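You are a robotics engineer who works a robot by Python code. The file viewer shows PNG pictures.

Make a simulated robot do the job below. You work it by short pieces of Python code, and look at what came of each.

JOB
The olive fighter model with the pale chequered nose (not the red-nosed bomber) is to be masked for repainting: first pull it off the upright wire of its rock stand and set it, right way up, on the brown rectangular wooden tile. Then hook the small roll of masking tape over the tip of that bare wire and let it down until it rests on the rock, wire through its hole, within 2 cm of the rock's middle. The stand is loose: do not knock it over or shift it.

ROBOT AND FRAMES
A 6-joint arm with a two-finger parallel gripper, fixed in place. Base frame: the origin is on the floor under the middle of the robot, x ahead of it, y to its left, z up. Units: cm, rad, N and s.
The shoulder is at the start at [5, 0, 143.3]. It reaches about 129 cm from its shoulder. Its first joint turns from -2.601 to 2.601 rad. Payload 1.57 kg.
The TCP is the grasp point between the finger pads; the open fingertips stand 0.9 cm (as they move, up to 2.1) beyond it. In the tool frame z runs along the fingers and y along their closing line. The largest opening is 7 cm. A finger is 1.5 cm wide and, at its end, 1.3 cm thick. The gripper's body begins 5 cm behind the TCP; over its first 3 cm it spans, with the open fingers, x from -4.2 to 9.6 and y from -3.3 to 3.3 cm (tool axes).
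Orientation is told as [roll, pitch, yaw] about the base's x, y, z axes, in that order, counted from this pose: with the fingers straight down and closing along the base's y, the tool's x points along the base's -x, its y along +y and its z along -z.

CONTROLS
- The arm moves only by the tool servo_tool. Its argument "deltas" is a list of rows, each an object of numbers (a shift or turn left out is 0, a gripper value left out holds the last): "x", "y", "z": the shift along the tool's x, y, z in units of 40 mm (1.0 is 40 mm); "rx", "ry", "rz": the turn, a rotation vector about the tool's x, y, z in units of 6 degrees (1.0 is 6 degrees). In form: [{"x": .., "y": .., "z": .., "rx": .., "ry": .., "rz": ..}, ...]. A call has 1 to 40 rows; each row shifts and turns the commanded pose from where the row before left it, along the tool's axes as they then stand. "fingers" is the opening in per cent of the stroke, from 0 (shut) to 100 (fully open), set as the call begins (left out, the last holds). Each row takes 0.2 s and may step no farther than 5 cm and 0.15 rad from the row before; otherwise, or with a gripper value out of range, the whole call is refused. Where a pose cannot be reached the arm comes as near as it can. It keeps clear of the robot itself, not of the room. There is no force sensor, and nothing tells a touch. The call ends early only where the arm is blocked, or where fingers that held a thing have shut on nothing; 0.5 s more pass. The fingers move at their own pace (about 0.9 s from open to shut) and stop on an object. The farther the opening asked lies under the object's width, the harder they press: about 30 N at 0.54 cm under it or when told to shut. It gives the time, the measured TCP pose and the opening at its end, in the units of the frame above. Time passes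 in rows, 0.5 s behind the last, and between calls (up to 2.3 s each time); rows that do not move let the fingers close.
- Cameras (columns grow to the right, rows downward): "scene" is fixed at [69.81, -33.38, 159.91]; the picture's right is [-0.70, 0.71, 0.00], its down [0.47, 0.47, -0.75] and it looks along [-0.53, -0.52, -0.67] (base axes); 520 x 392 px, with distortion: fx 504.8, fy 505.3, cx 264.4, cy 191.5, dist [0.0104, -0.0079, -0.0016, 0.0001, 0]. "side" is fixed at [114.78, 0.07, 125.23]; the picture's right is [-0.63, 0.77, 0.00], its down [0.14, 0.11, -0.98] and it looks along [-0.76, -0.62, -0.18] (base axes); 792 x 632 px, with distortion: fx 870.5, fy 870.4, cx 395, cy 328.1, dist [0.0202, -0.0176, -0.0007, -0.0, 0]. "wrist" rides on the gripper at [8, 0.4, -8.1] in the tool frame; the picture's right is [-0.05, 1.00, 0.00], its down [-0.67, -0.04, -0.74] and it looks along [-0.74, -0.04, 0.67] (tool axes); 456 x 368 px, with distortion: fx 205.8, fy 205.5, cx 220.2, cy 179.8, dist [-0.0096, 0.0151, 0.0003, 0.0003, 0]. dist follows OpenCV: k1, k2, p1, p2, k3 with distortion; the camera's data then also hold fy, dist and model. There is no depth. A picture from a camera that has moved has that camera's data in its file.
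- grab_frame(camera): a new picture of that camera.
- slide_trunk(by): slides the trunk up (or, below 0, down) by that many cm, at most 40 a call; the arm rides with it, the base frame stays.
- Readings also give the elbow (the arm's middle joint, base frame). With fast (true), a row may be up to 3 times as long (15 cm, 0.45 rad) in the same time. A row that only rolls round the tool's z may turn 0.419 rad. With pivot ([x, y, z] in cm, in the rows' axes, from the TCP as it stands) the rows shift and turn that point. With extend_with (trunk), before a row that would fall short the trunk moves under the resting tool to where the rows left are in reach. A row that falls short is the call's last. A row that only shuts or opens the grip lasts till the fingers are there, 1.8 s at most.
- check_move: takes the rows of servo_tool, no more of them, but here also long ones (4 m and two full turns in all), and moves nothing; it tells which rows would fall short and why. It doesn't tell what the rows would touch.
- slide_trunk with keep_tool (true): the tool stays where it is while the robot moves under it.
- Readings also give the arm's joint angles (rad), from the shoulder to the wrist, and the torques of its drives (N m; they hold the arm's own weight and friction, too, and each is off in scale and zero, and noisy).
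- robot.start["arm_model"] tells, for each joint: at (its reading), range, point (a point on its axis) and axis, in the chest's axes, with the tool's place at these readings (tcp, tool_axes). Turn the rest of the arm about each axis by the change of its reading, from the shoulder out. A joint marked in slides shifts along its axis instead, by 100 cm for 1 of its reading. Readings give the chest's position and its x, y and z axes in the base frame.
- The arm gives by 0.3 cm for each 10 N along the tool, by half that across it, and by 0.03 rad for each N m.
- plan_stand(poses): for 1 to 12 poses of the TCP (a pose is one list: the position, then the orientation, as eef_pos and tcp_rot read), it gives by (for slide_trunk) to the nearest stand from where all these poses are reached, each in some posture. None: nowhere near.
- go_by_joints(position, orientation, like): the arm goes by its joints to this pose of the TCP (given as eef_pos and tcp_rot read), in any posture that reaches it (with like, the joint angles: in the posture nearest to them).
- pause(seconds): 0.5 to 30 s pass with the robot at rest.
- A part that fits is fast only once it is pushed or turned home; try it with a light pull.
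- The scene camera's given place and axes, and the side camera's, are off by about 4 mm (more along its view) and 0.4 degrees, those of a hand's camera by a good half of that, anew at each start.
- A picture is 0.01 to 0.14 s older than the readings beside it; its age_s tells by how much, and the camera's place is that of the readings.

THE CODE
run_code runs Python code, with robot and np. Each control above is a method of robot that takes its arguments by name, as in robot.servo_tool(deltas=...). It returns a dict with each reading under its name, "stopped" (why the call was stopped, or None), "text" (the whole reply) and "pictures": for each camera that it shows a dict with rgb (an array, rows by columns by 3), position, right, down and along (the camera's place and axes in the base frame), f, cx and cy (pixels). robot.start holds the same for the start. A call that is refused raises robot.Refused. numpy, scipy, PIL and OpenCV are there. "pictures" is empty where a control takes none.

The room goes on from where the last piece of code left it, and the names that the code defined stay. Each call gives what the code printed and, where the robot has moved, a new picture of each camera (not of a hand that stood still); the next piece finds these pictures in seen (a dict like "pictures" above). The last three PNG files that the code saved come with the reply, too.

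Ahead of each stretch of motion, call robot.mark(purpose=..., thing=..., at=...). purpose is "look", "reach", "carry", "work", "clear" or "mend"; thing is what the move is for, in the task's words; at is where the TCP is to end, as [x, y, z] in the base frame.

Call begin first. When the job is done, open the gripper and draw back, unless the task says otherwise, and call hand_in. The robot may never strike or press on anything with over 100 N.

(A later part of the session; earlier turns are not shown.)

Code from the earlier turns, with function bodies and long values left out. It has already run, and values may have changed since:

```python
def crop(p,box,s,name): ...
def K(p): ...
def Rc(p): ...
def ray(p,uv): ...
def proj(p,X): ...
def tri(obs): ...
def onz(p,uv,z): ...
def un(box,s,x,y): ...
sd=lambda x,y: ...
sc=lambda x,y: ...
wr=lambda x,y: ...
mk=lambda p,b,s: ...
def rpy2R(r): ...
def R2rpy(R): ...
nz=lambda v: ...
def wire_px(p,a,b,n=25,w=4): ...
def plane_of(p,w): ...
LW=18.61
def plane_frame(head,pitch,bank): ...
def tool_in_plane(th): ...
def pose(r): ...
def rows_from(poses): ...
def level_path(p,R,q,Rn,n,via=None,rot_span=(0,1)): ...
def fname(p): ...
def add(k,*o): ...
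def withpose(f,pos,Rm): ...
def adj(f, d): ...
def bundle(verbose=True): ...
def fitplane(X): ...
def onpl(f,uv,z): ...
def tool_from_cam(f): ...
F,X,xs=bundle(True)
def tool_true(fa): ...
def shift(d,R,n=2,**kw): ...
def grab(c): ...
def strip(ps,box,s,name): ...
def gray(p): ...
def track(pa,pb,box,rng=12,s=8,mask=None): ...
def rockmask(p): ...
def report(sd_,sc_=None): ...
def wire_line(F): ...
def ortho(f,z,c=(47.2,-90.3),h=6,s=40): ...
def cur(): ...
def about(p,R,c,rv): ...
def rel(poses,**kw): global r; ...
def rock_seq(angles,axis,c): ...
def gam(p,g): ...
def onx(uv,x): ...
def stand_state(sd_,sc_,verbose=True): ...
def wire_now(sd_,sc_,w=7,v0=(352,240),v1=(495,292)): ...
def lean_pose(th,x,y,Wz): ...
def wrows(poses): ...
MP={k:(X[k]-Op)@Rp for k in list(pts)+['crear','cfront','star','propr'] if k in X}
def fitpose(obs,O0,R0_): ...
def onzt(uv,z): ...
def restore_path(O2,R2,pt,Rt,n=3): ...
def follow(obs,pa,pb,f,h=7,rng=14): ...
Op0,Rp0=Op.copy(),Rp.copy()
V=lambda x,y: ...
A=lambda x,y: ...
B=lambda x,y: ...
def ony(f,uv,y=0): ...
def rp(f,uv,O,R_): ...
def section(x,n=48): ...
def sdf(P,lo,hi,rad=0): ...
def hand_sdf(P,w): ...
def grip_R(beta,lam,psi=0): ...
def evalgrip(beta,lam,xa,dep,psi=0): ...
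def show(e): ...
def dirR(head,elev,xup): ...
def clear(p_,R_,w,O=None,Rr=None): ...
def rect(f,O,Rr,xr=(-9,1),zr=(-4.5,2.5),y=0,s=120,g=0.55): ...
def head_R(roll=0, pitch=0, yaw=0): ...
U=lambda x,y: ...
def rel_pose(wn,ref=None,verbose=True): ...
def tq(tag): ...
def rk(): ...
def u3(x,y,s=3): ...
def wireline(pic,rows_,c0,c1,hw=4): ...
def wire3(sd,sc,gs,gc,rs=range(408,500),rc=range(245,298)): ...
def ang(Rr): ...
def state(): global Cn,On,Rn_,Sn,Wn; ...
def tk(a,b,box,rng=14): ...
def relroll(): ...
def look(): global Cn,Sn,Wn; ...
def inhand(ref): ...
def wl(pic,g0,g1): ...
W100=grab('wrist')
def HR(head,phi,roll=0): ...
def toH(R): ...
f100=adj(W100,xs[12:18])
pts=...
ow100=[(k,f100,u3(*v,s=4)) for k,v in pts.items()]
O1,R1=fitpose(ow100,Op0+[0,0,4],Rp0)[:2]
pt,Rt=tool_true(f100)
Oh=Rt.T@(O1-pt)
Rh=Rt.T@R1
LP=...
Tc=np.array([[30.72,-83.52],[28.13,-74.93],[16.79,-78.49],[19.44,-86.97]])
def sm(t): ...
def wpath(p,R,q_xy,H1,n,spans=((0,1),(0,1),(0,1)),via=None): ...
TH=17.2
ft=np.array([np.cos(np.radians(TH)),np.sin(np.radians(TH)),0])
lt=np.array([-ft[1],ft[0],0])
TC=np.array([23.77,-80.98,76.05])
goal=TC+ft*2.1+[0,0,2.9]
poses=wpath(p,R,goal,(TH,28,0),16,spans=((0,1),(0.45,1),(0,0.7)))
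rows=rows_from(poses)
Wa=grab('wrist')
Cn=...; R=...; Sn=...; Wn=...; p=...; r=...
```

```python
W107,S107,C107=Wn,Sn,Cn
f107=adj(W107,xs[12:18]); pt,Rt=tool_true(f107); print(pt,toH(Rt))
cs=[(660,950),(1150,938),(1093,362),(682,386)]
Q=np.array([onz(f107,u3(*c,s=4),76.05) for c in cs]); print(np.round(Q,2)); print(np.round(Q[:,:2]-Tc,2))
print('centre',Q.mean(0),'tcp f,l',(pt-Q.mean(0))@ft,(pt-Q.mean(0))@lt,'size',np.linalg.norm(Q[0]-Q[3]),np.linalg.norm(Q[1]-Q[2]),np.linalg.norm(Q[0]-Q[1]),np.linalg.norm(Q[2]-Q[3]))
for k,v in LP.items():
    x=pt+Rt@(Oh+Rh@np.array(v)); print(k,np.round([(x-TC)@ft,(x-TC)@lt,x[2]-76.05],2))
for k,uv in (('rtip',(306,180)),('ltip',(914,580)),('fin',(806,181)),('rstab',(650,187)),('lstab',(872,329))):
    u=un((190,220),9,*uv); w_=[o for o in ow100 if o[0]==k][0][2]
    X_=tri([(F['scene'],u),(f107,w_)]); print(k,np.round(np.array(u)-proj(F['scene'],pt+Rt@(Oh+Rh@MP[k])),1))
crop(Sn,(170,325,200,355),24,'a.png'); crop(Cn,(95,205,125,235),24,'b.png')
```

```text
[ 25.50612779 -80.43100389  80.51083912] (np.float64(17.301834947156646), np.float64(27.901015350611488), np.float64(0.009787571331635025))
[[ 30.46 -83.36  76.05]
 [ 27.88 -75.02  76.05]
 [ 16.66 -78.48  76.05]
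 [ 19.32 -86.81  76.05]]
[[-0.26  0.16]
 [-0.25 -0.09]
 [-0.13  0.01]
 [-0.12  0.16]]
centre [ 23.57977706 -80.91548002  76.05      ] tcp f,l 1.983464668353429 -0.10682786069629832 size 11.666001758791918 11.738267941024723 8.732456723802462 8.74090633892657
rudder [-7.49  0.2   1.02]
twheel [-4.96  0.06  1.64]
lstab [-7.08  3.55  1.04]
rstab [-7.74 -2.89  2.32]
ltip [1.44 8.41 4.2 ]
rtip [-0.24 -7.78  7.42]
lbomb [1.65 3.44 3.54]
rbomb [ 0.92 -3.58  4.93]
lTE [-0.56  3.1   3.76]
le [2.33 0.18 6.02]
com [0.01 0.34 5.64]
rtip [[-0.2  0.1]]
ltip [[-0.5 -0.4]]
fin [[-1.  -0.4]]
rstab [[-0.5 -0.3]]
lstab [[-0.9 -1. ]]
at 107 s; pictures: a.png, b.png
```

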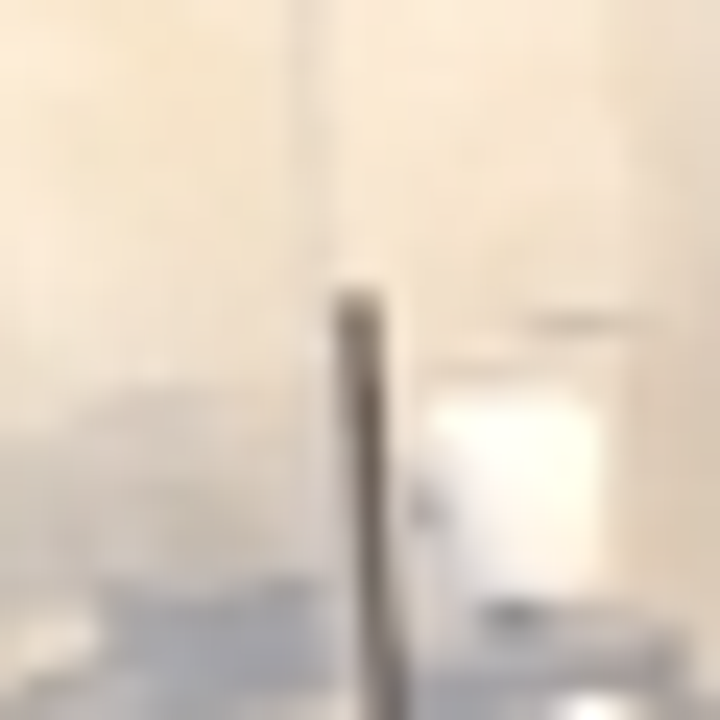

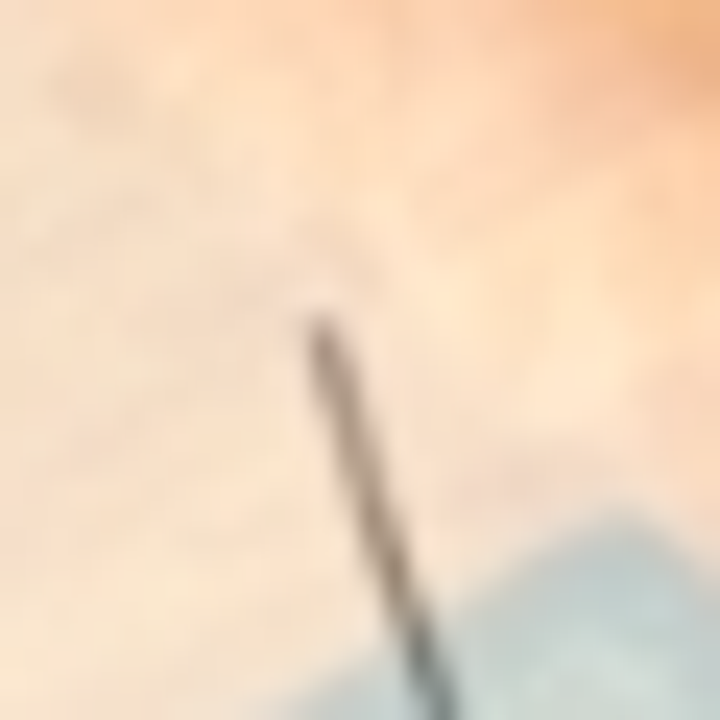

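```python
r=robot.slide_trunk(by=-1.75); tq('down')
Wn=grab('wrist'); Sn=grab('side'); Cn=grab('scene'); inhand(W107)
crop(Cn,(190,220,340,330),9,'b.png'); crop(Wn,(0,0,456,270),4,'c.png')
```

```text
down 107.2 [25.71, -80.36, 79.02] 0.54 [0.59, 0.08, 0.35, 0.48, -0.11, 0.0, -0.01] [-1.094, -1.703, -1.501] None
   wrist star [ 1.2 -3.6] canopy [-2.6 -0.1] spinner [-1.9  2.8] tail [-1.6 -3.1]
at 107 s; pictures: scene, wrist, side, b.png, c.png
```

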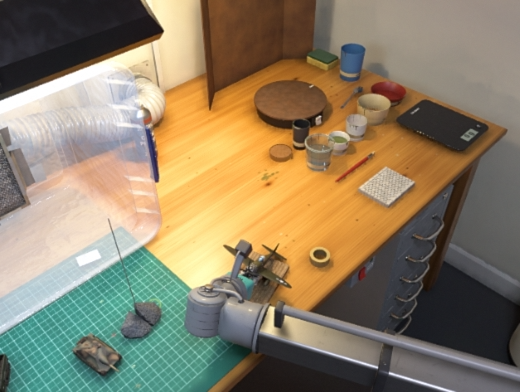

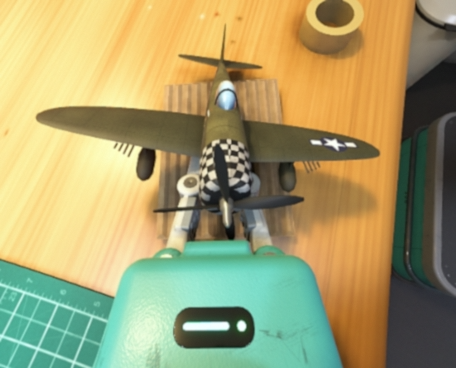

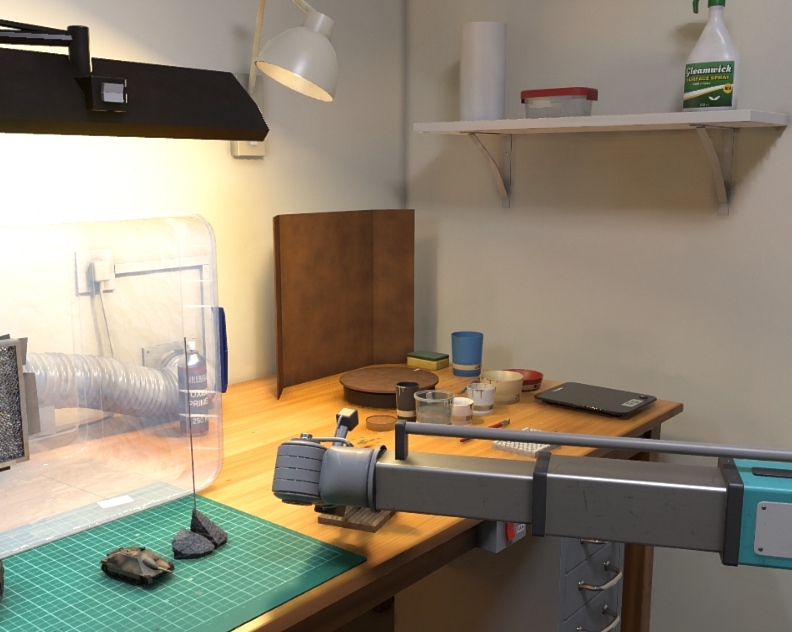

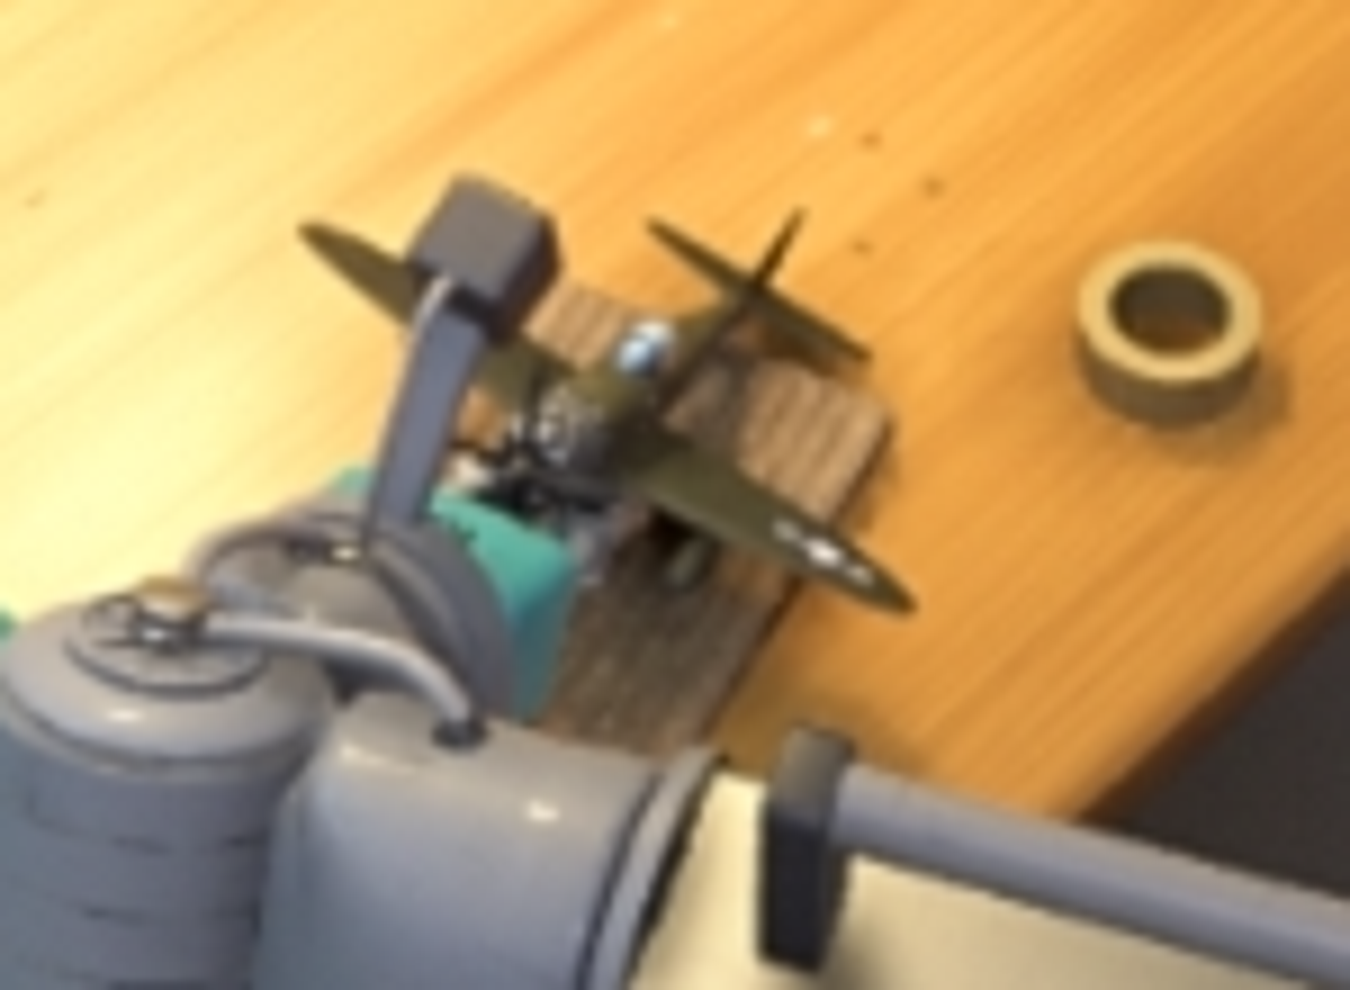

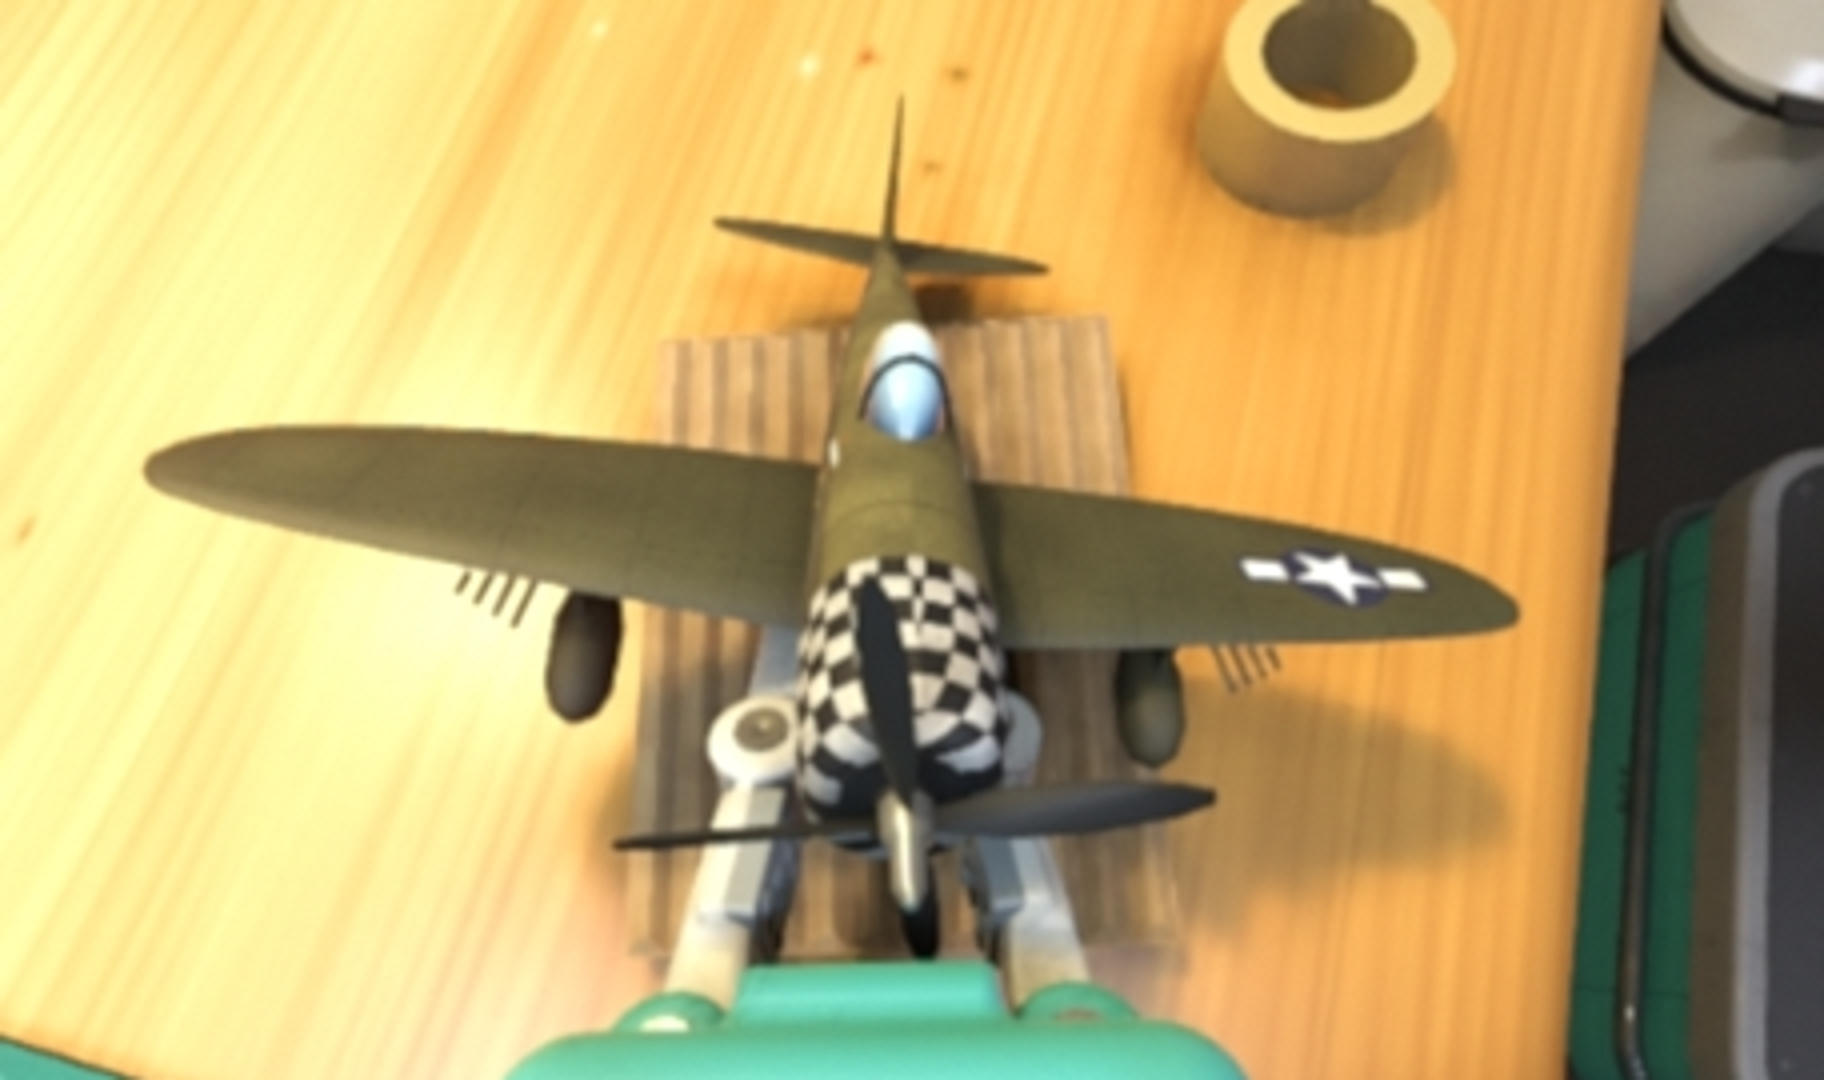

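```python
r=robot.servo_tool(deltas=[{'x':0}],fingers=19); tq('ease')
Wb_=grab('wrist'); Cb_=grab('scene')
r=robot.slide_trunk(by=-0.9); tq('down')
Wn=grab('wrist'); Sn=grab('side'); Cn=grab('scene')
p,R=cur(); print(p,toH(R),'tip',p+R@np.array([-0.75,0,2.1]))
strip([Cb_,Cn],(200,220,320,330),7,'b.png'); crop(Wn,(0,0,456,270),4,'c.png'); crop(Wb_,(0,0,456,270),2,'a.png')
```

```text
ease 107.8 [25.69, -80.43, 78.76] 1.27 [0.58, 0.02, -0.14, -0.21, -1.12, 0.0, 0.03] [-1.079, -1.698, -1.497] None
down 108.5 [25.71, -80.38, 77.83] 1.27 [0.61, 0.04, 0.45, 0.27, -1.14, -0.01, 0.01] [-1.079, -1.698, -1.497] None
[ 25.68834247 -80.44136253  77.87863736] (np.float64(17.45598284844557), np.float64(27.91272719867601), np.float64(-0.32632922165659184)) tip [ 24.25431358 -80.89677702  76.23283702]
at 109 s; pictures: scene, wrist, side, b.png, c.png, a.png
```

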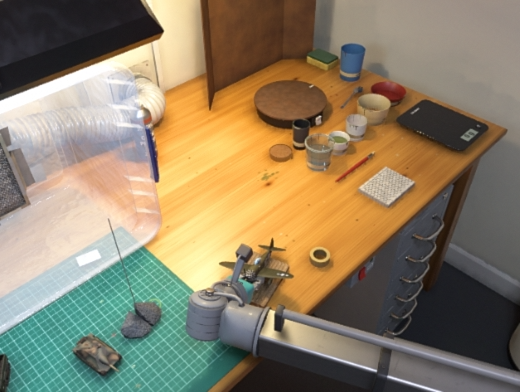

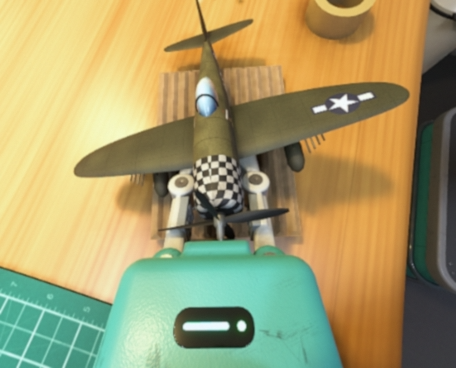

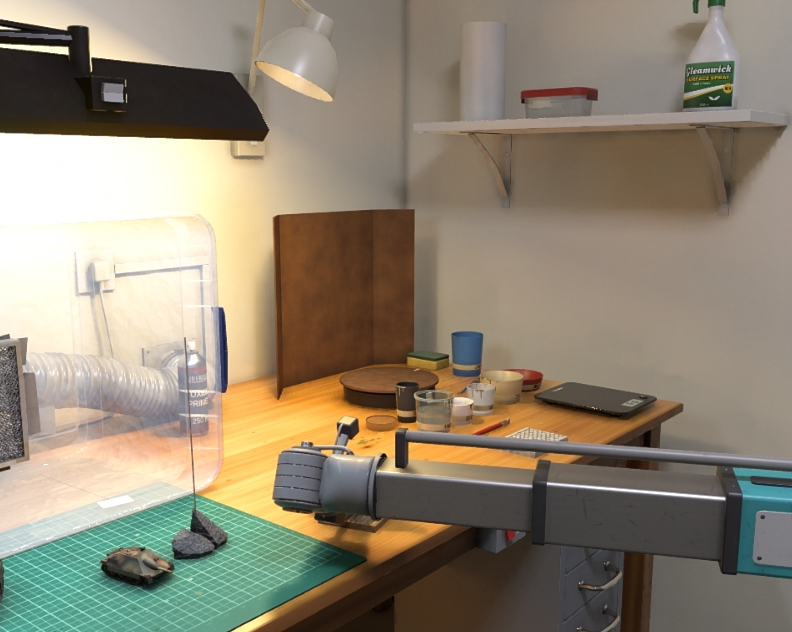

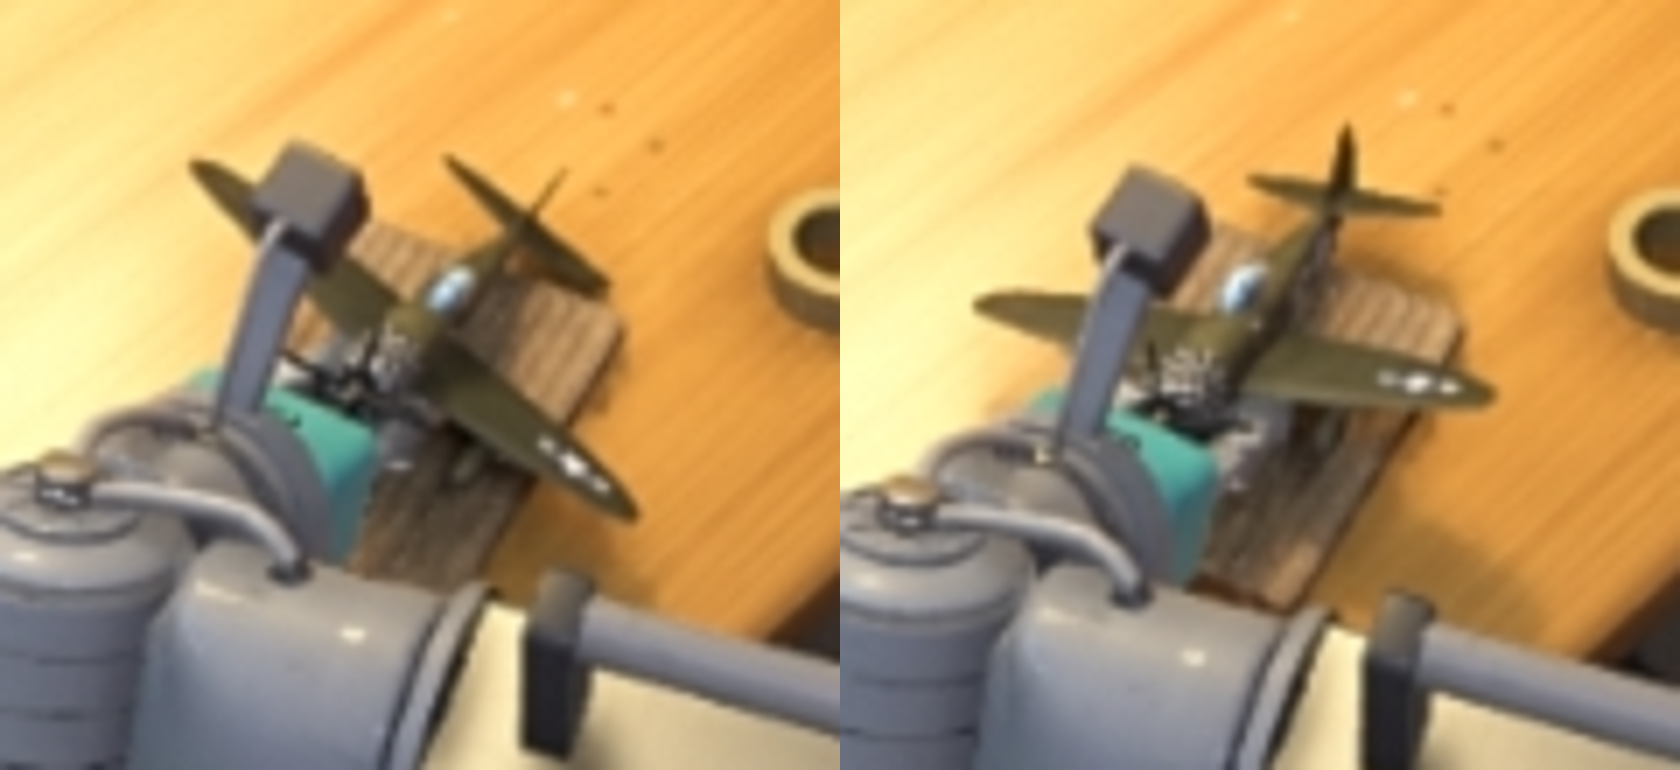

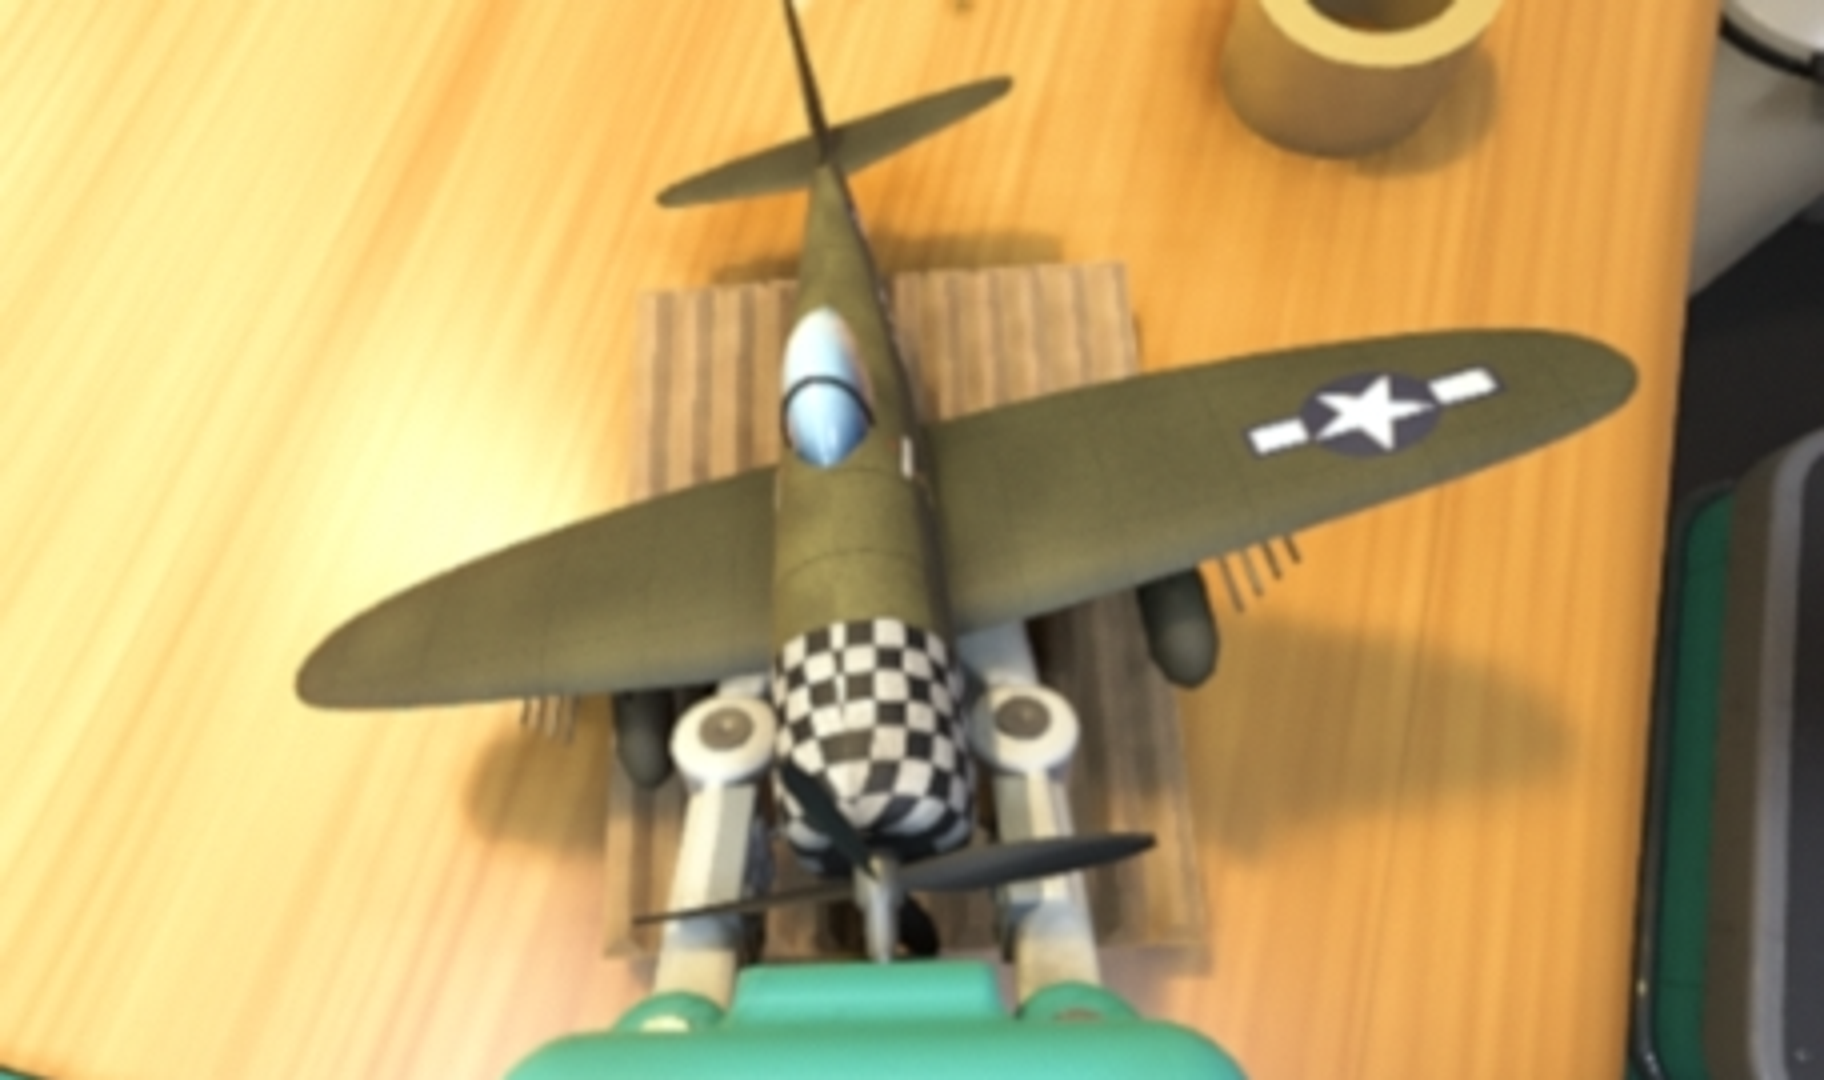

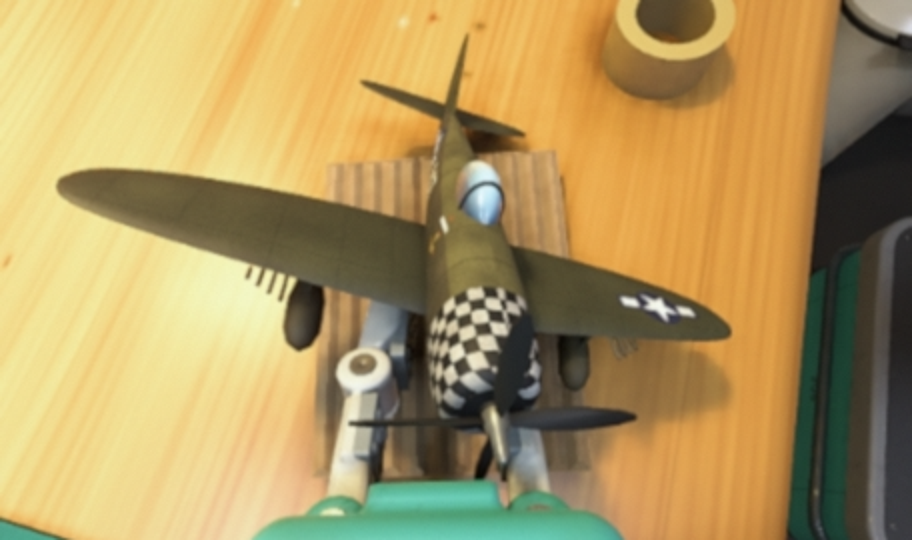

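```python
W109=grab('wrist'); C109=grab('scene'); f109=adj(W109,xs[12:18])
print('still?',tk(Wn,W109,(312,90,376,116)))
pts={'rtip':(296,688),'ltip':(1637,378),'rstab':(657,200),'lstab':(1013,81),'star':(1374,413),'proptop':(780,762),'propr':(634,921),'propl':(1155,841),'spinner':(883,960)}
ob=[(k,f109,u3(*v,s=4)) for k,v in pts.items()]
ob+=[(k,F['scene'],un((200,220),7,v[0]-840,v[1])) for k,v in {'rtip':(974,303),'ltip':(1496,398),'fin':(1347,123),'rstab':(1249,179),'lstab':(1440,210),'star':(1419,383)}.items()]
Rg=HR(TH,20); O2,R2=fitpose(ob,TC+ft*7+[0,0,5],Rg@Rh)[:2]
pt,Rt=tool_true(f109)
def report(O_,R_):
    print('bank,pitch,head',ang(R_))
    for k,v in {**LP,'spinner':(0,0,0),'propbot':MP['propbot'],'propr':MP['propr'],'collar':(-6.39,0,-2.1),'tank':(-3.9,0,-2.25)}.items():
        x=O_+R_@np.array(v); print('  ',k,np.round([(x-TC)@ft,(x-TC)@lt,x[2]-76.05],2),'tool',np.round(Rt.T@(x-pt),2))
report(O2,R2)
crop(W109,(120,120,340,270),7,'c.png')
```

```text
still? [0. 0.]
rms 4.06
bank,pitch,head [ 9.82 17.04 20.4 ]
   rudder [-8.23 -0.65  0.38] tool [ 3.46 -0.54  9.7 ]
   twheel [-5.64 -0.37  0.41] tool [ 2.27 -0.26  7.39]
   lstab [-8.36  2.5   1.58] tool [4.59 2.6  9.24]
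   rstab [-7.65 -3.97  0.45] tool [ 3.23 -3.86  9.16]
   ltip [-0.18  7.96  4.65] tool [3.48 8.05 0.56]
   rtip [ 1.6  -8.3   1.82] tool [ 0.07 -8.19  0.36]
   lbomb [0.62 3.69 2.14] tool [0.87 3.79 1.04]
   rbomb [ 1.39 -3.37  0.91] tool [-0.6  -3.26  0.95]
   lTE [-1.36  2.77  2.64] tool [2.24 2.87 2.56]
   le [2.44 0.05 3.04] tool [ 0.8   0.15 -0.97]
   com [ 0.1  -0.23  3.2 ] tool [ 2.03 -0.13  1.02]
   spinner [5.74 0.03 5.24] tool [ 1.19  0.12 -4.92]
   propbot [5.7  1.09 2.85] tool [-0.9   1.19 -3.77]
   propr [ 5.51 -2.26  4.09] tool [ 0.27 -2.17 -4.18]
   collar [0.23 0.1  1.39] tool [0.38 0.21 1.75]
   tank [2.65 0.26 1.98] tool [-0.24  0.37 -0.66]
at 109 s; pictures: c.png
```

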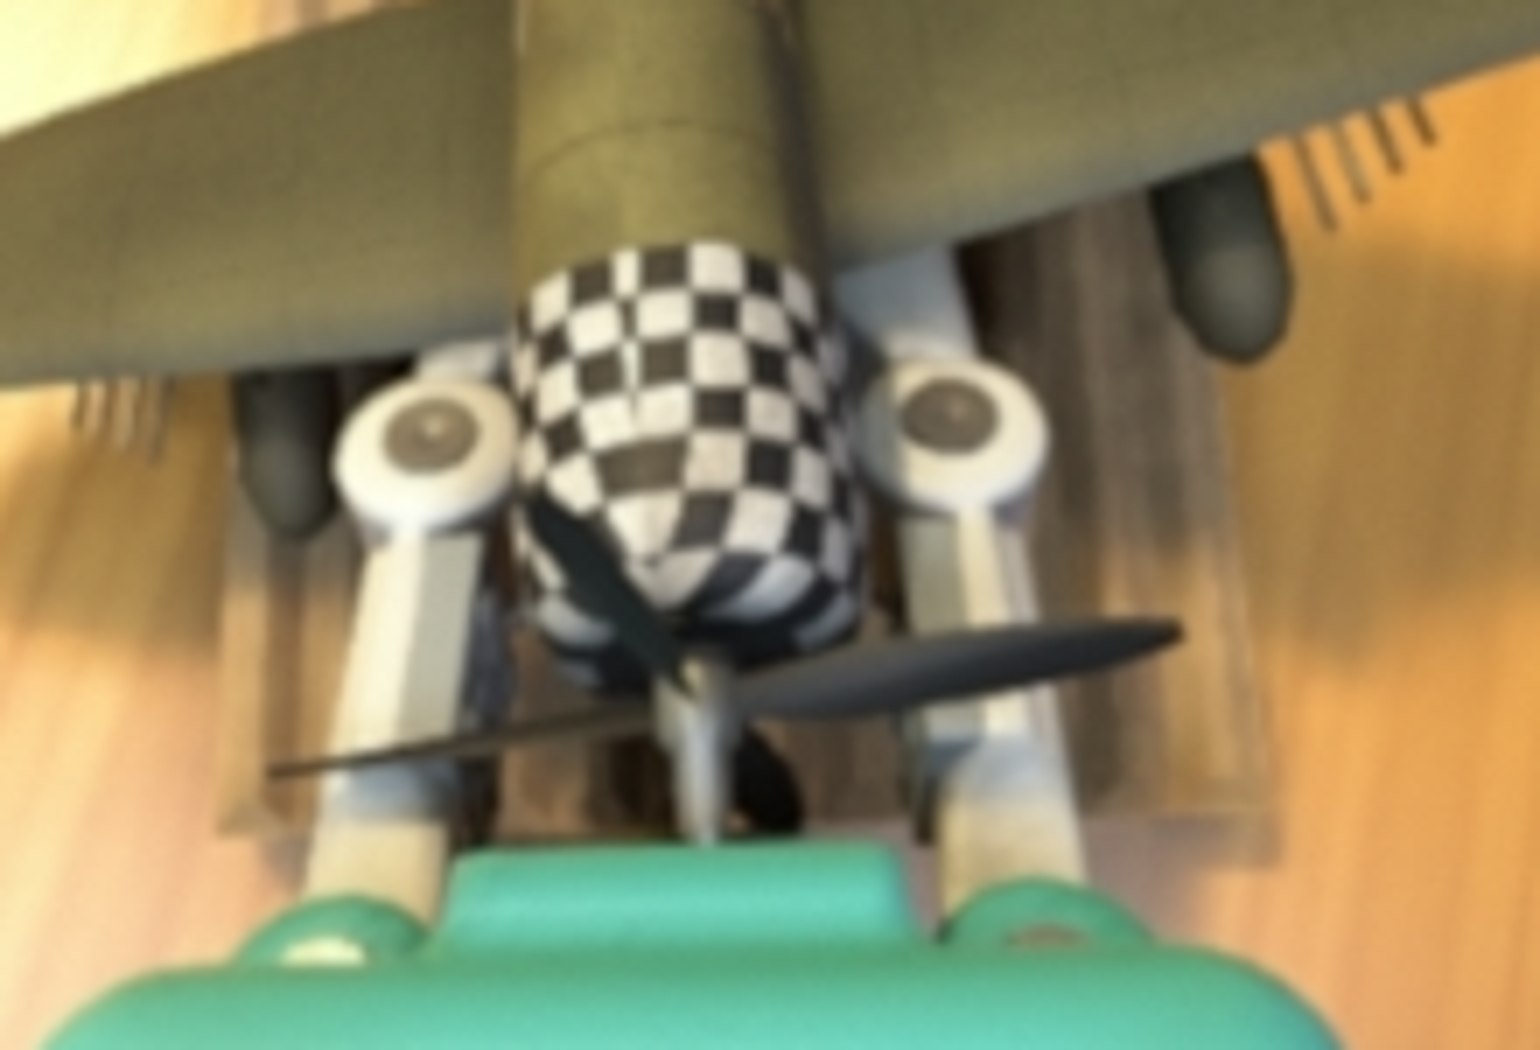

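```python
p,R=cur()
robot.mark(purpose='clear',thing='olive fighter model on the brown wooden tile',at=[float(v) for v in p+ft*8])
rel([(p+ft*2.0*s_,R) for s_ in (0,0.2,0.45,0.75,1.0)],fingers=34); tq('back')
Wn=grab('wrist'); Sn=grab('side'); Cn=grab('scene')
strip([C109,Cn],(200,220,320,330),7,'b.png'); crop(Wn,(0,0,456,270),4,'c.png')
```

```text
back 109.9 [27.5, -80.0, 77.82] 2.4 [-0.18, 0.07, 0.26, 0.23, -1.17, -0.18, 0.03] [-1.077, -1.717, -1.487] None
at 110 s; pictures: scene, wrist, side, b.png, c.png
```

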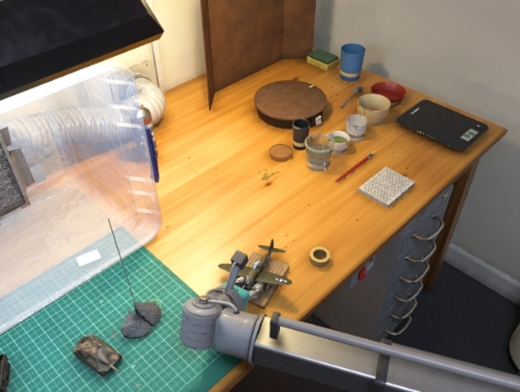

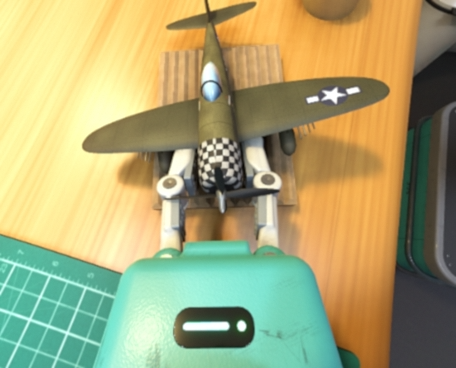

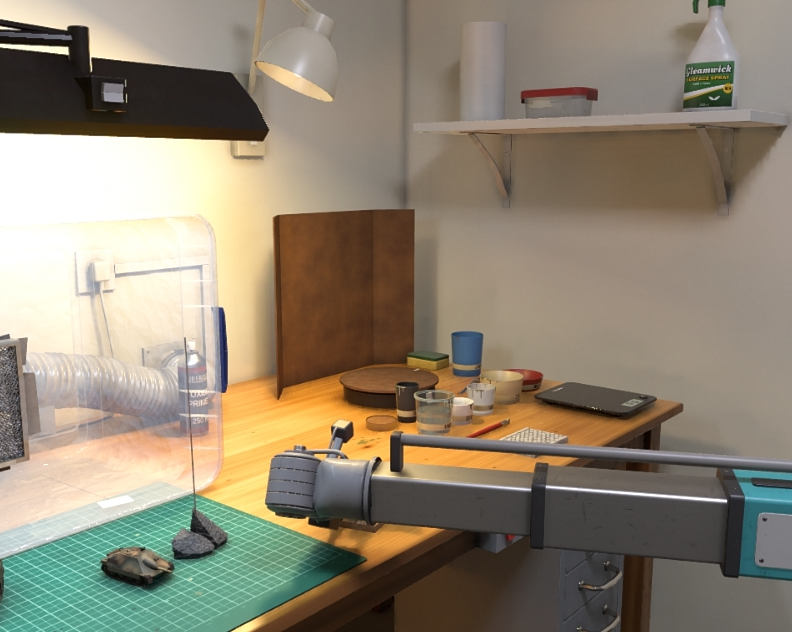

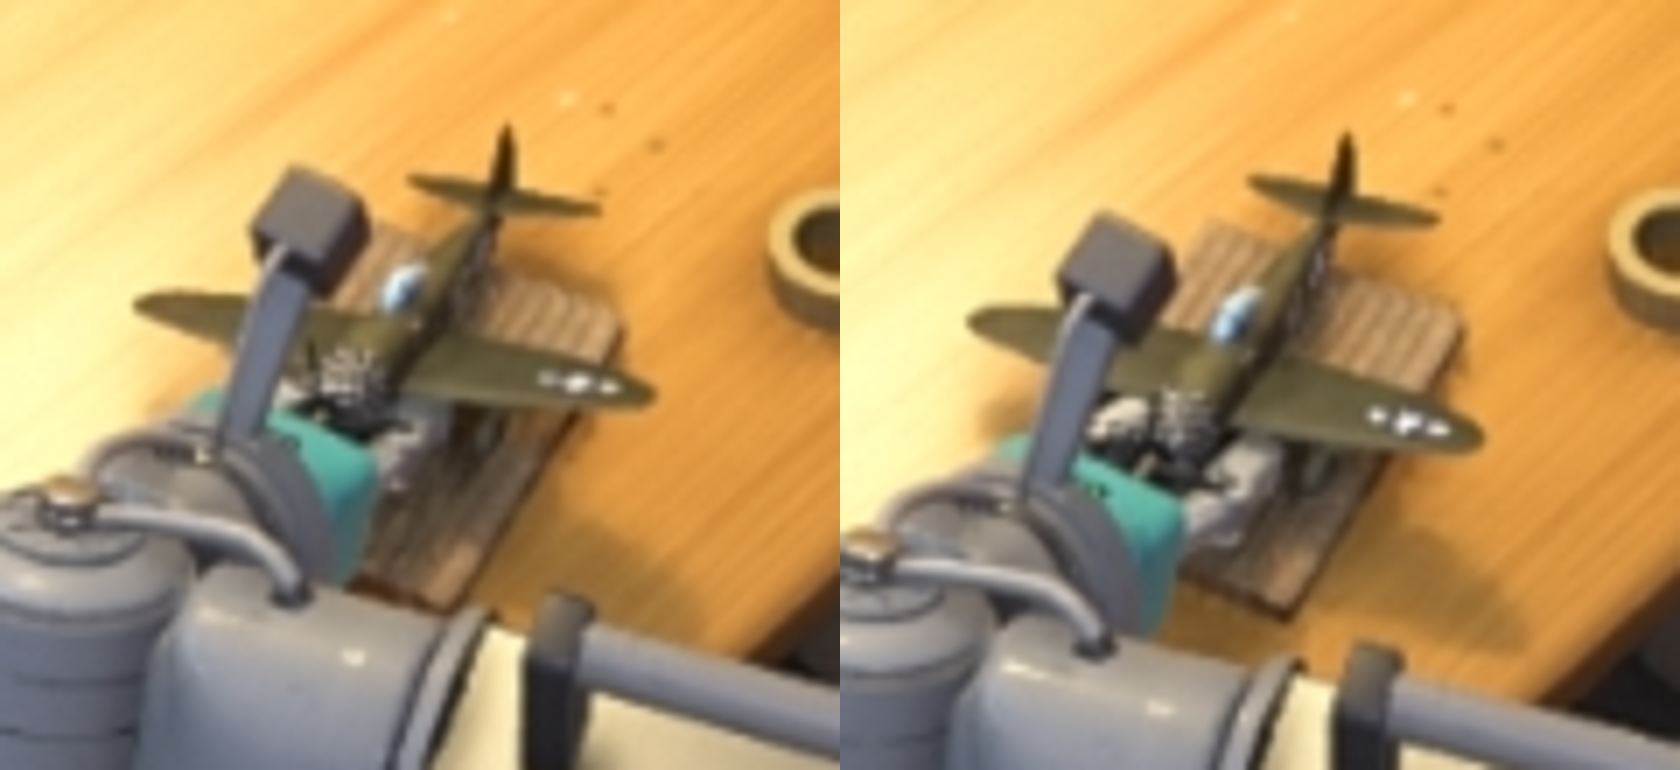

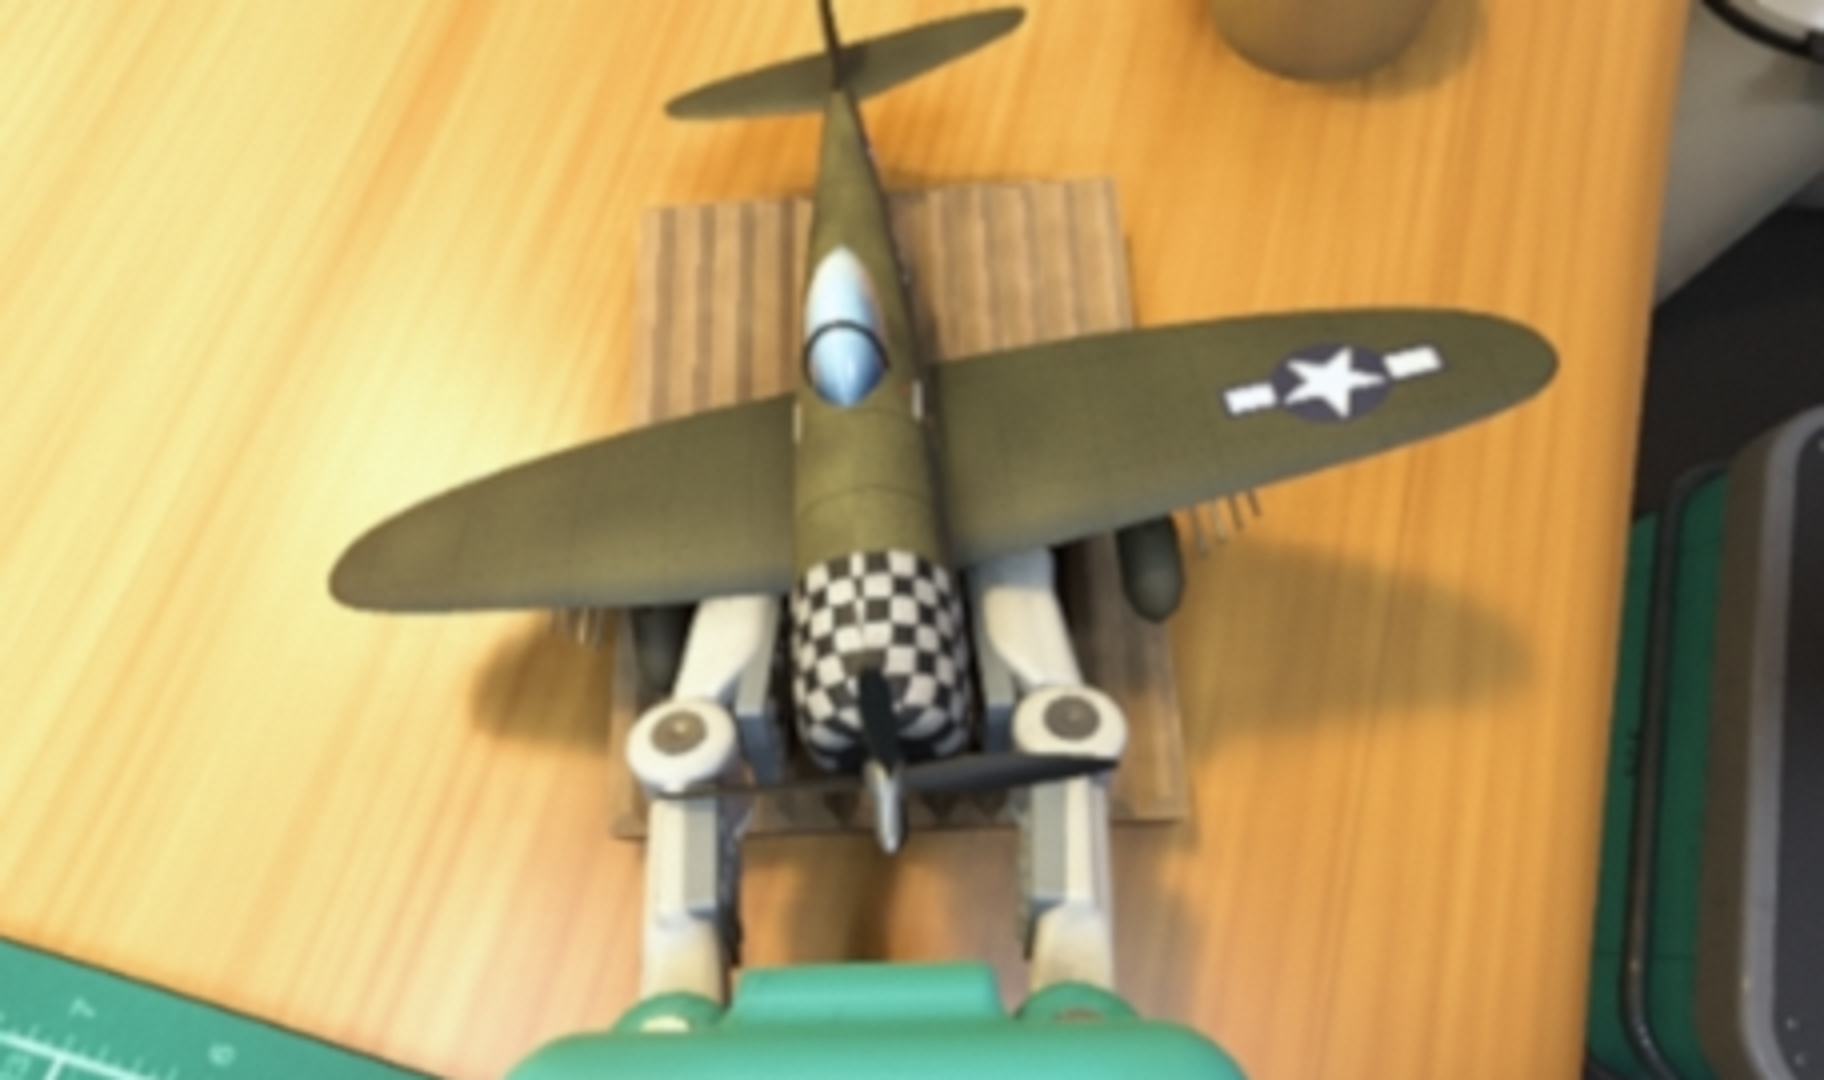

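```python
C110=grab('scene'); W110=grab('wrist')
p,R=cur()
rel([(p+ft*1.3*s_,R) for s_ in (0,0.3,0.7,1.0)]); tq('back')
Wn=grab('wrist'); Sn=grab('side'); Cn=grab('scene')
print(tk(C110,Cn,(258,237,288,255)))
strip([C110,Cn],(200,220,320,330),7,'b.png'); crop(Wn,(0,0,456,270),4,'c.png')
```

```text
back 110.8 [28.75, -79.33, 77.9] 2.4 [-0.19, 0.07, -0.16, -0.2, -1.2, -0.16, 0.02] [-1.075, -1.731, -1.478] None
[0. 1.]
at 111 s; pictures: scene, wrist, side, b.png, c.png
```

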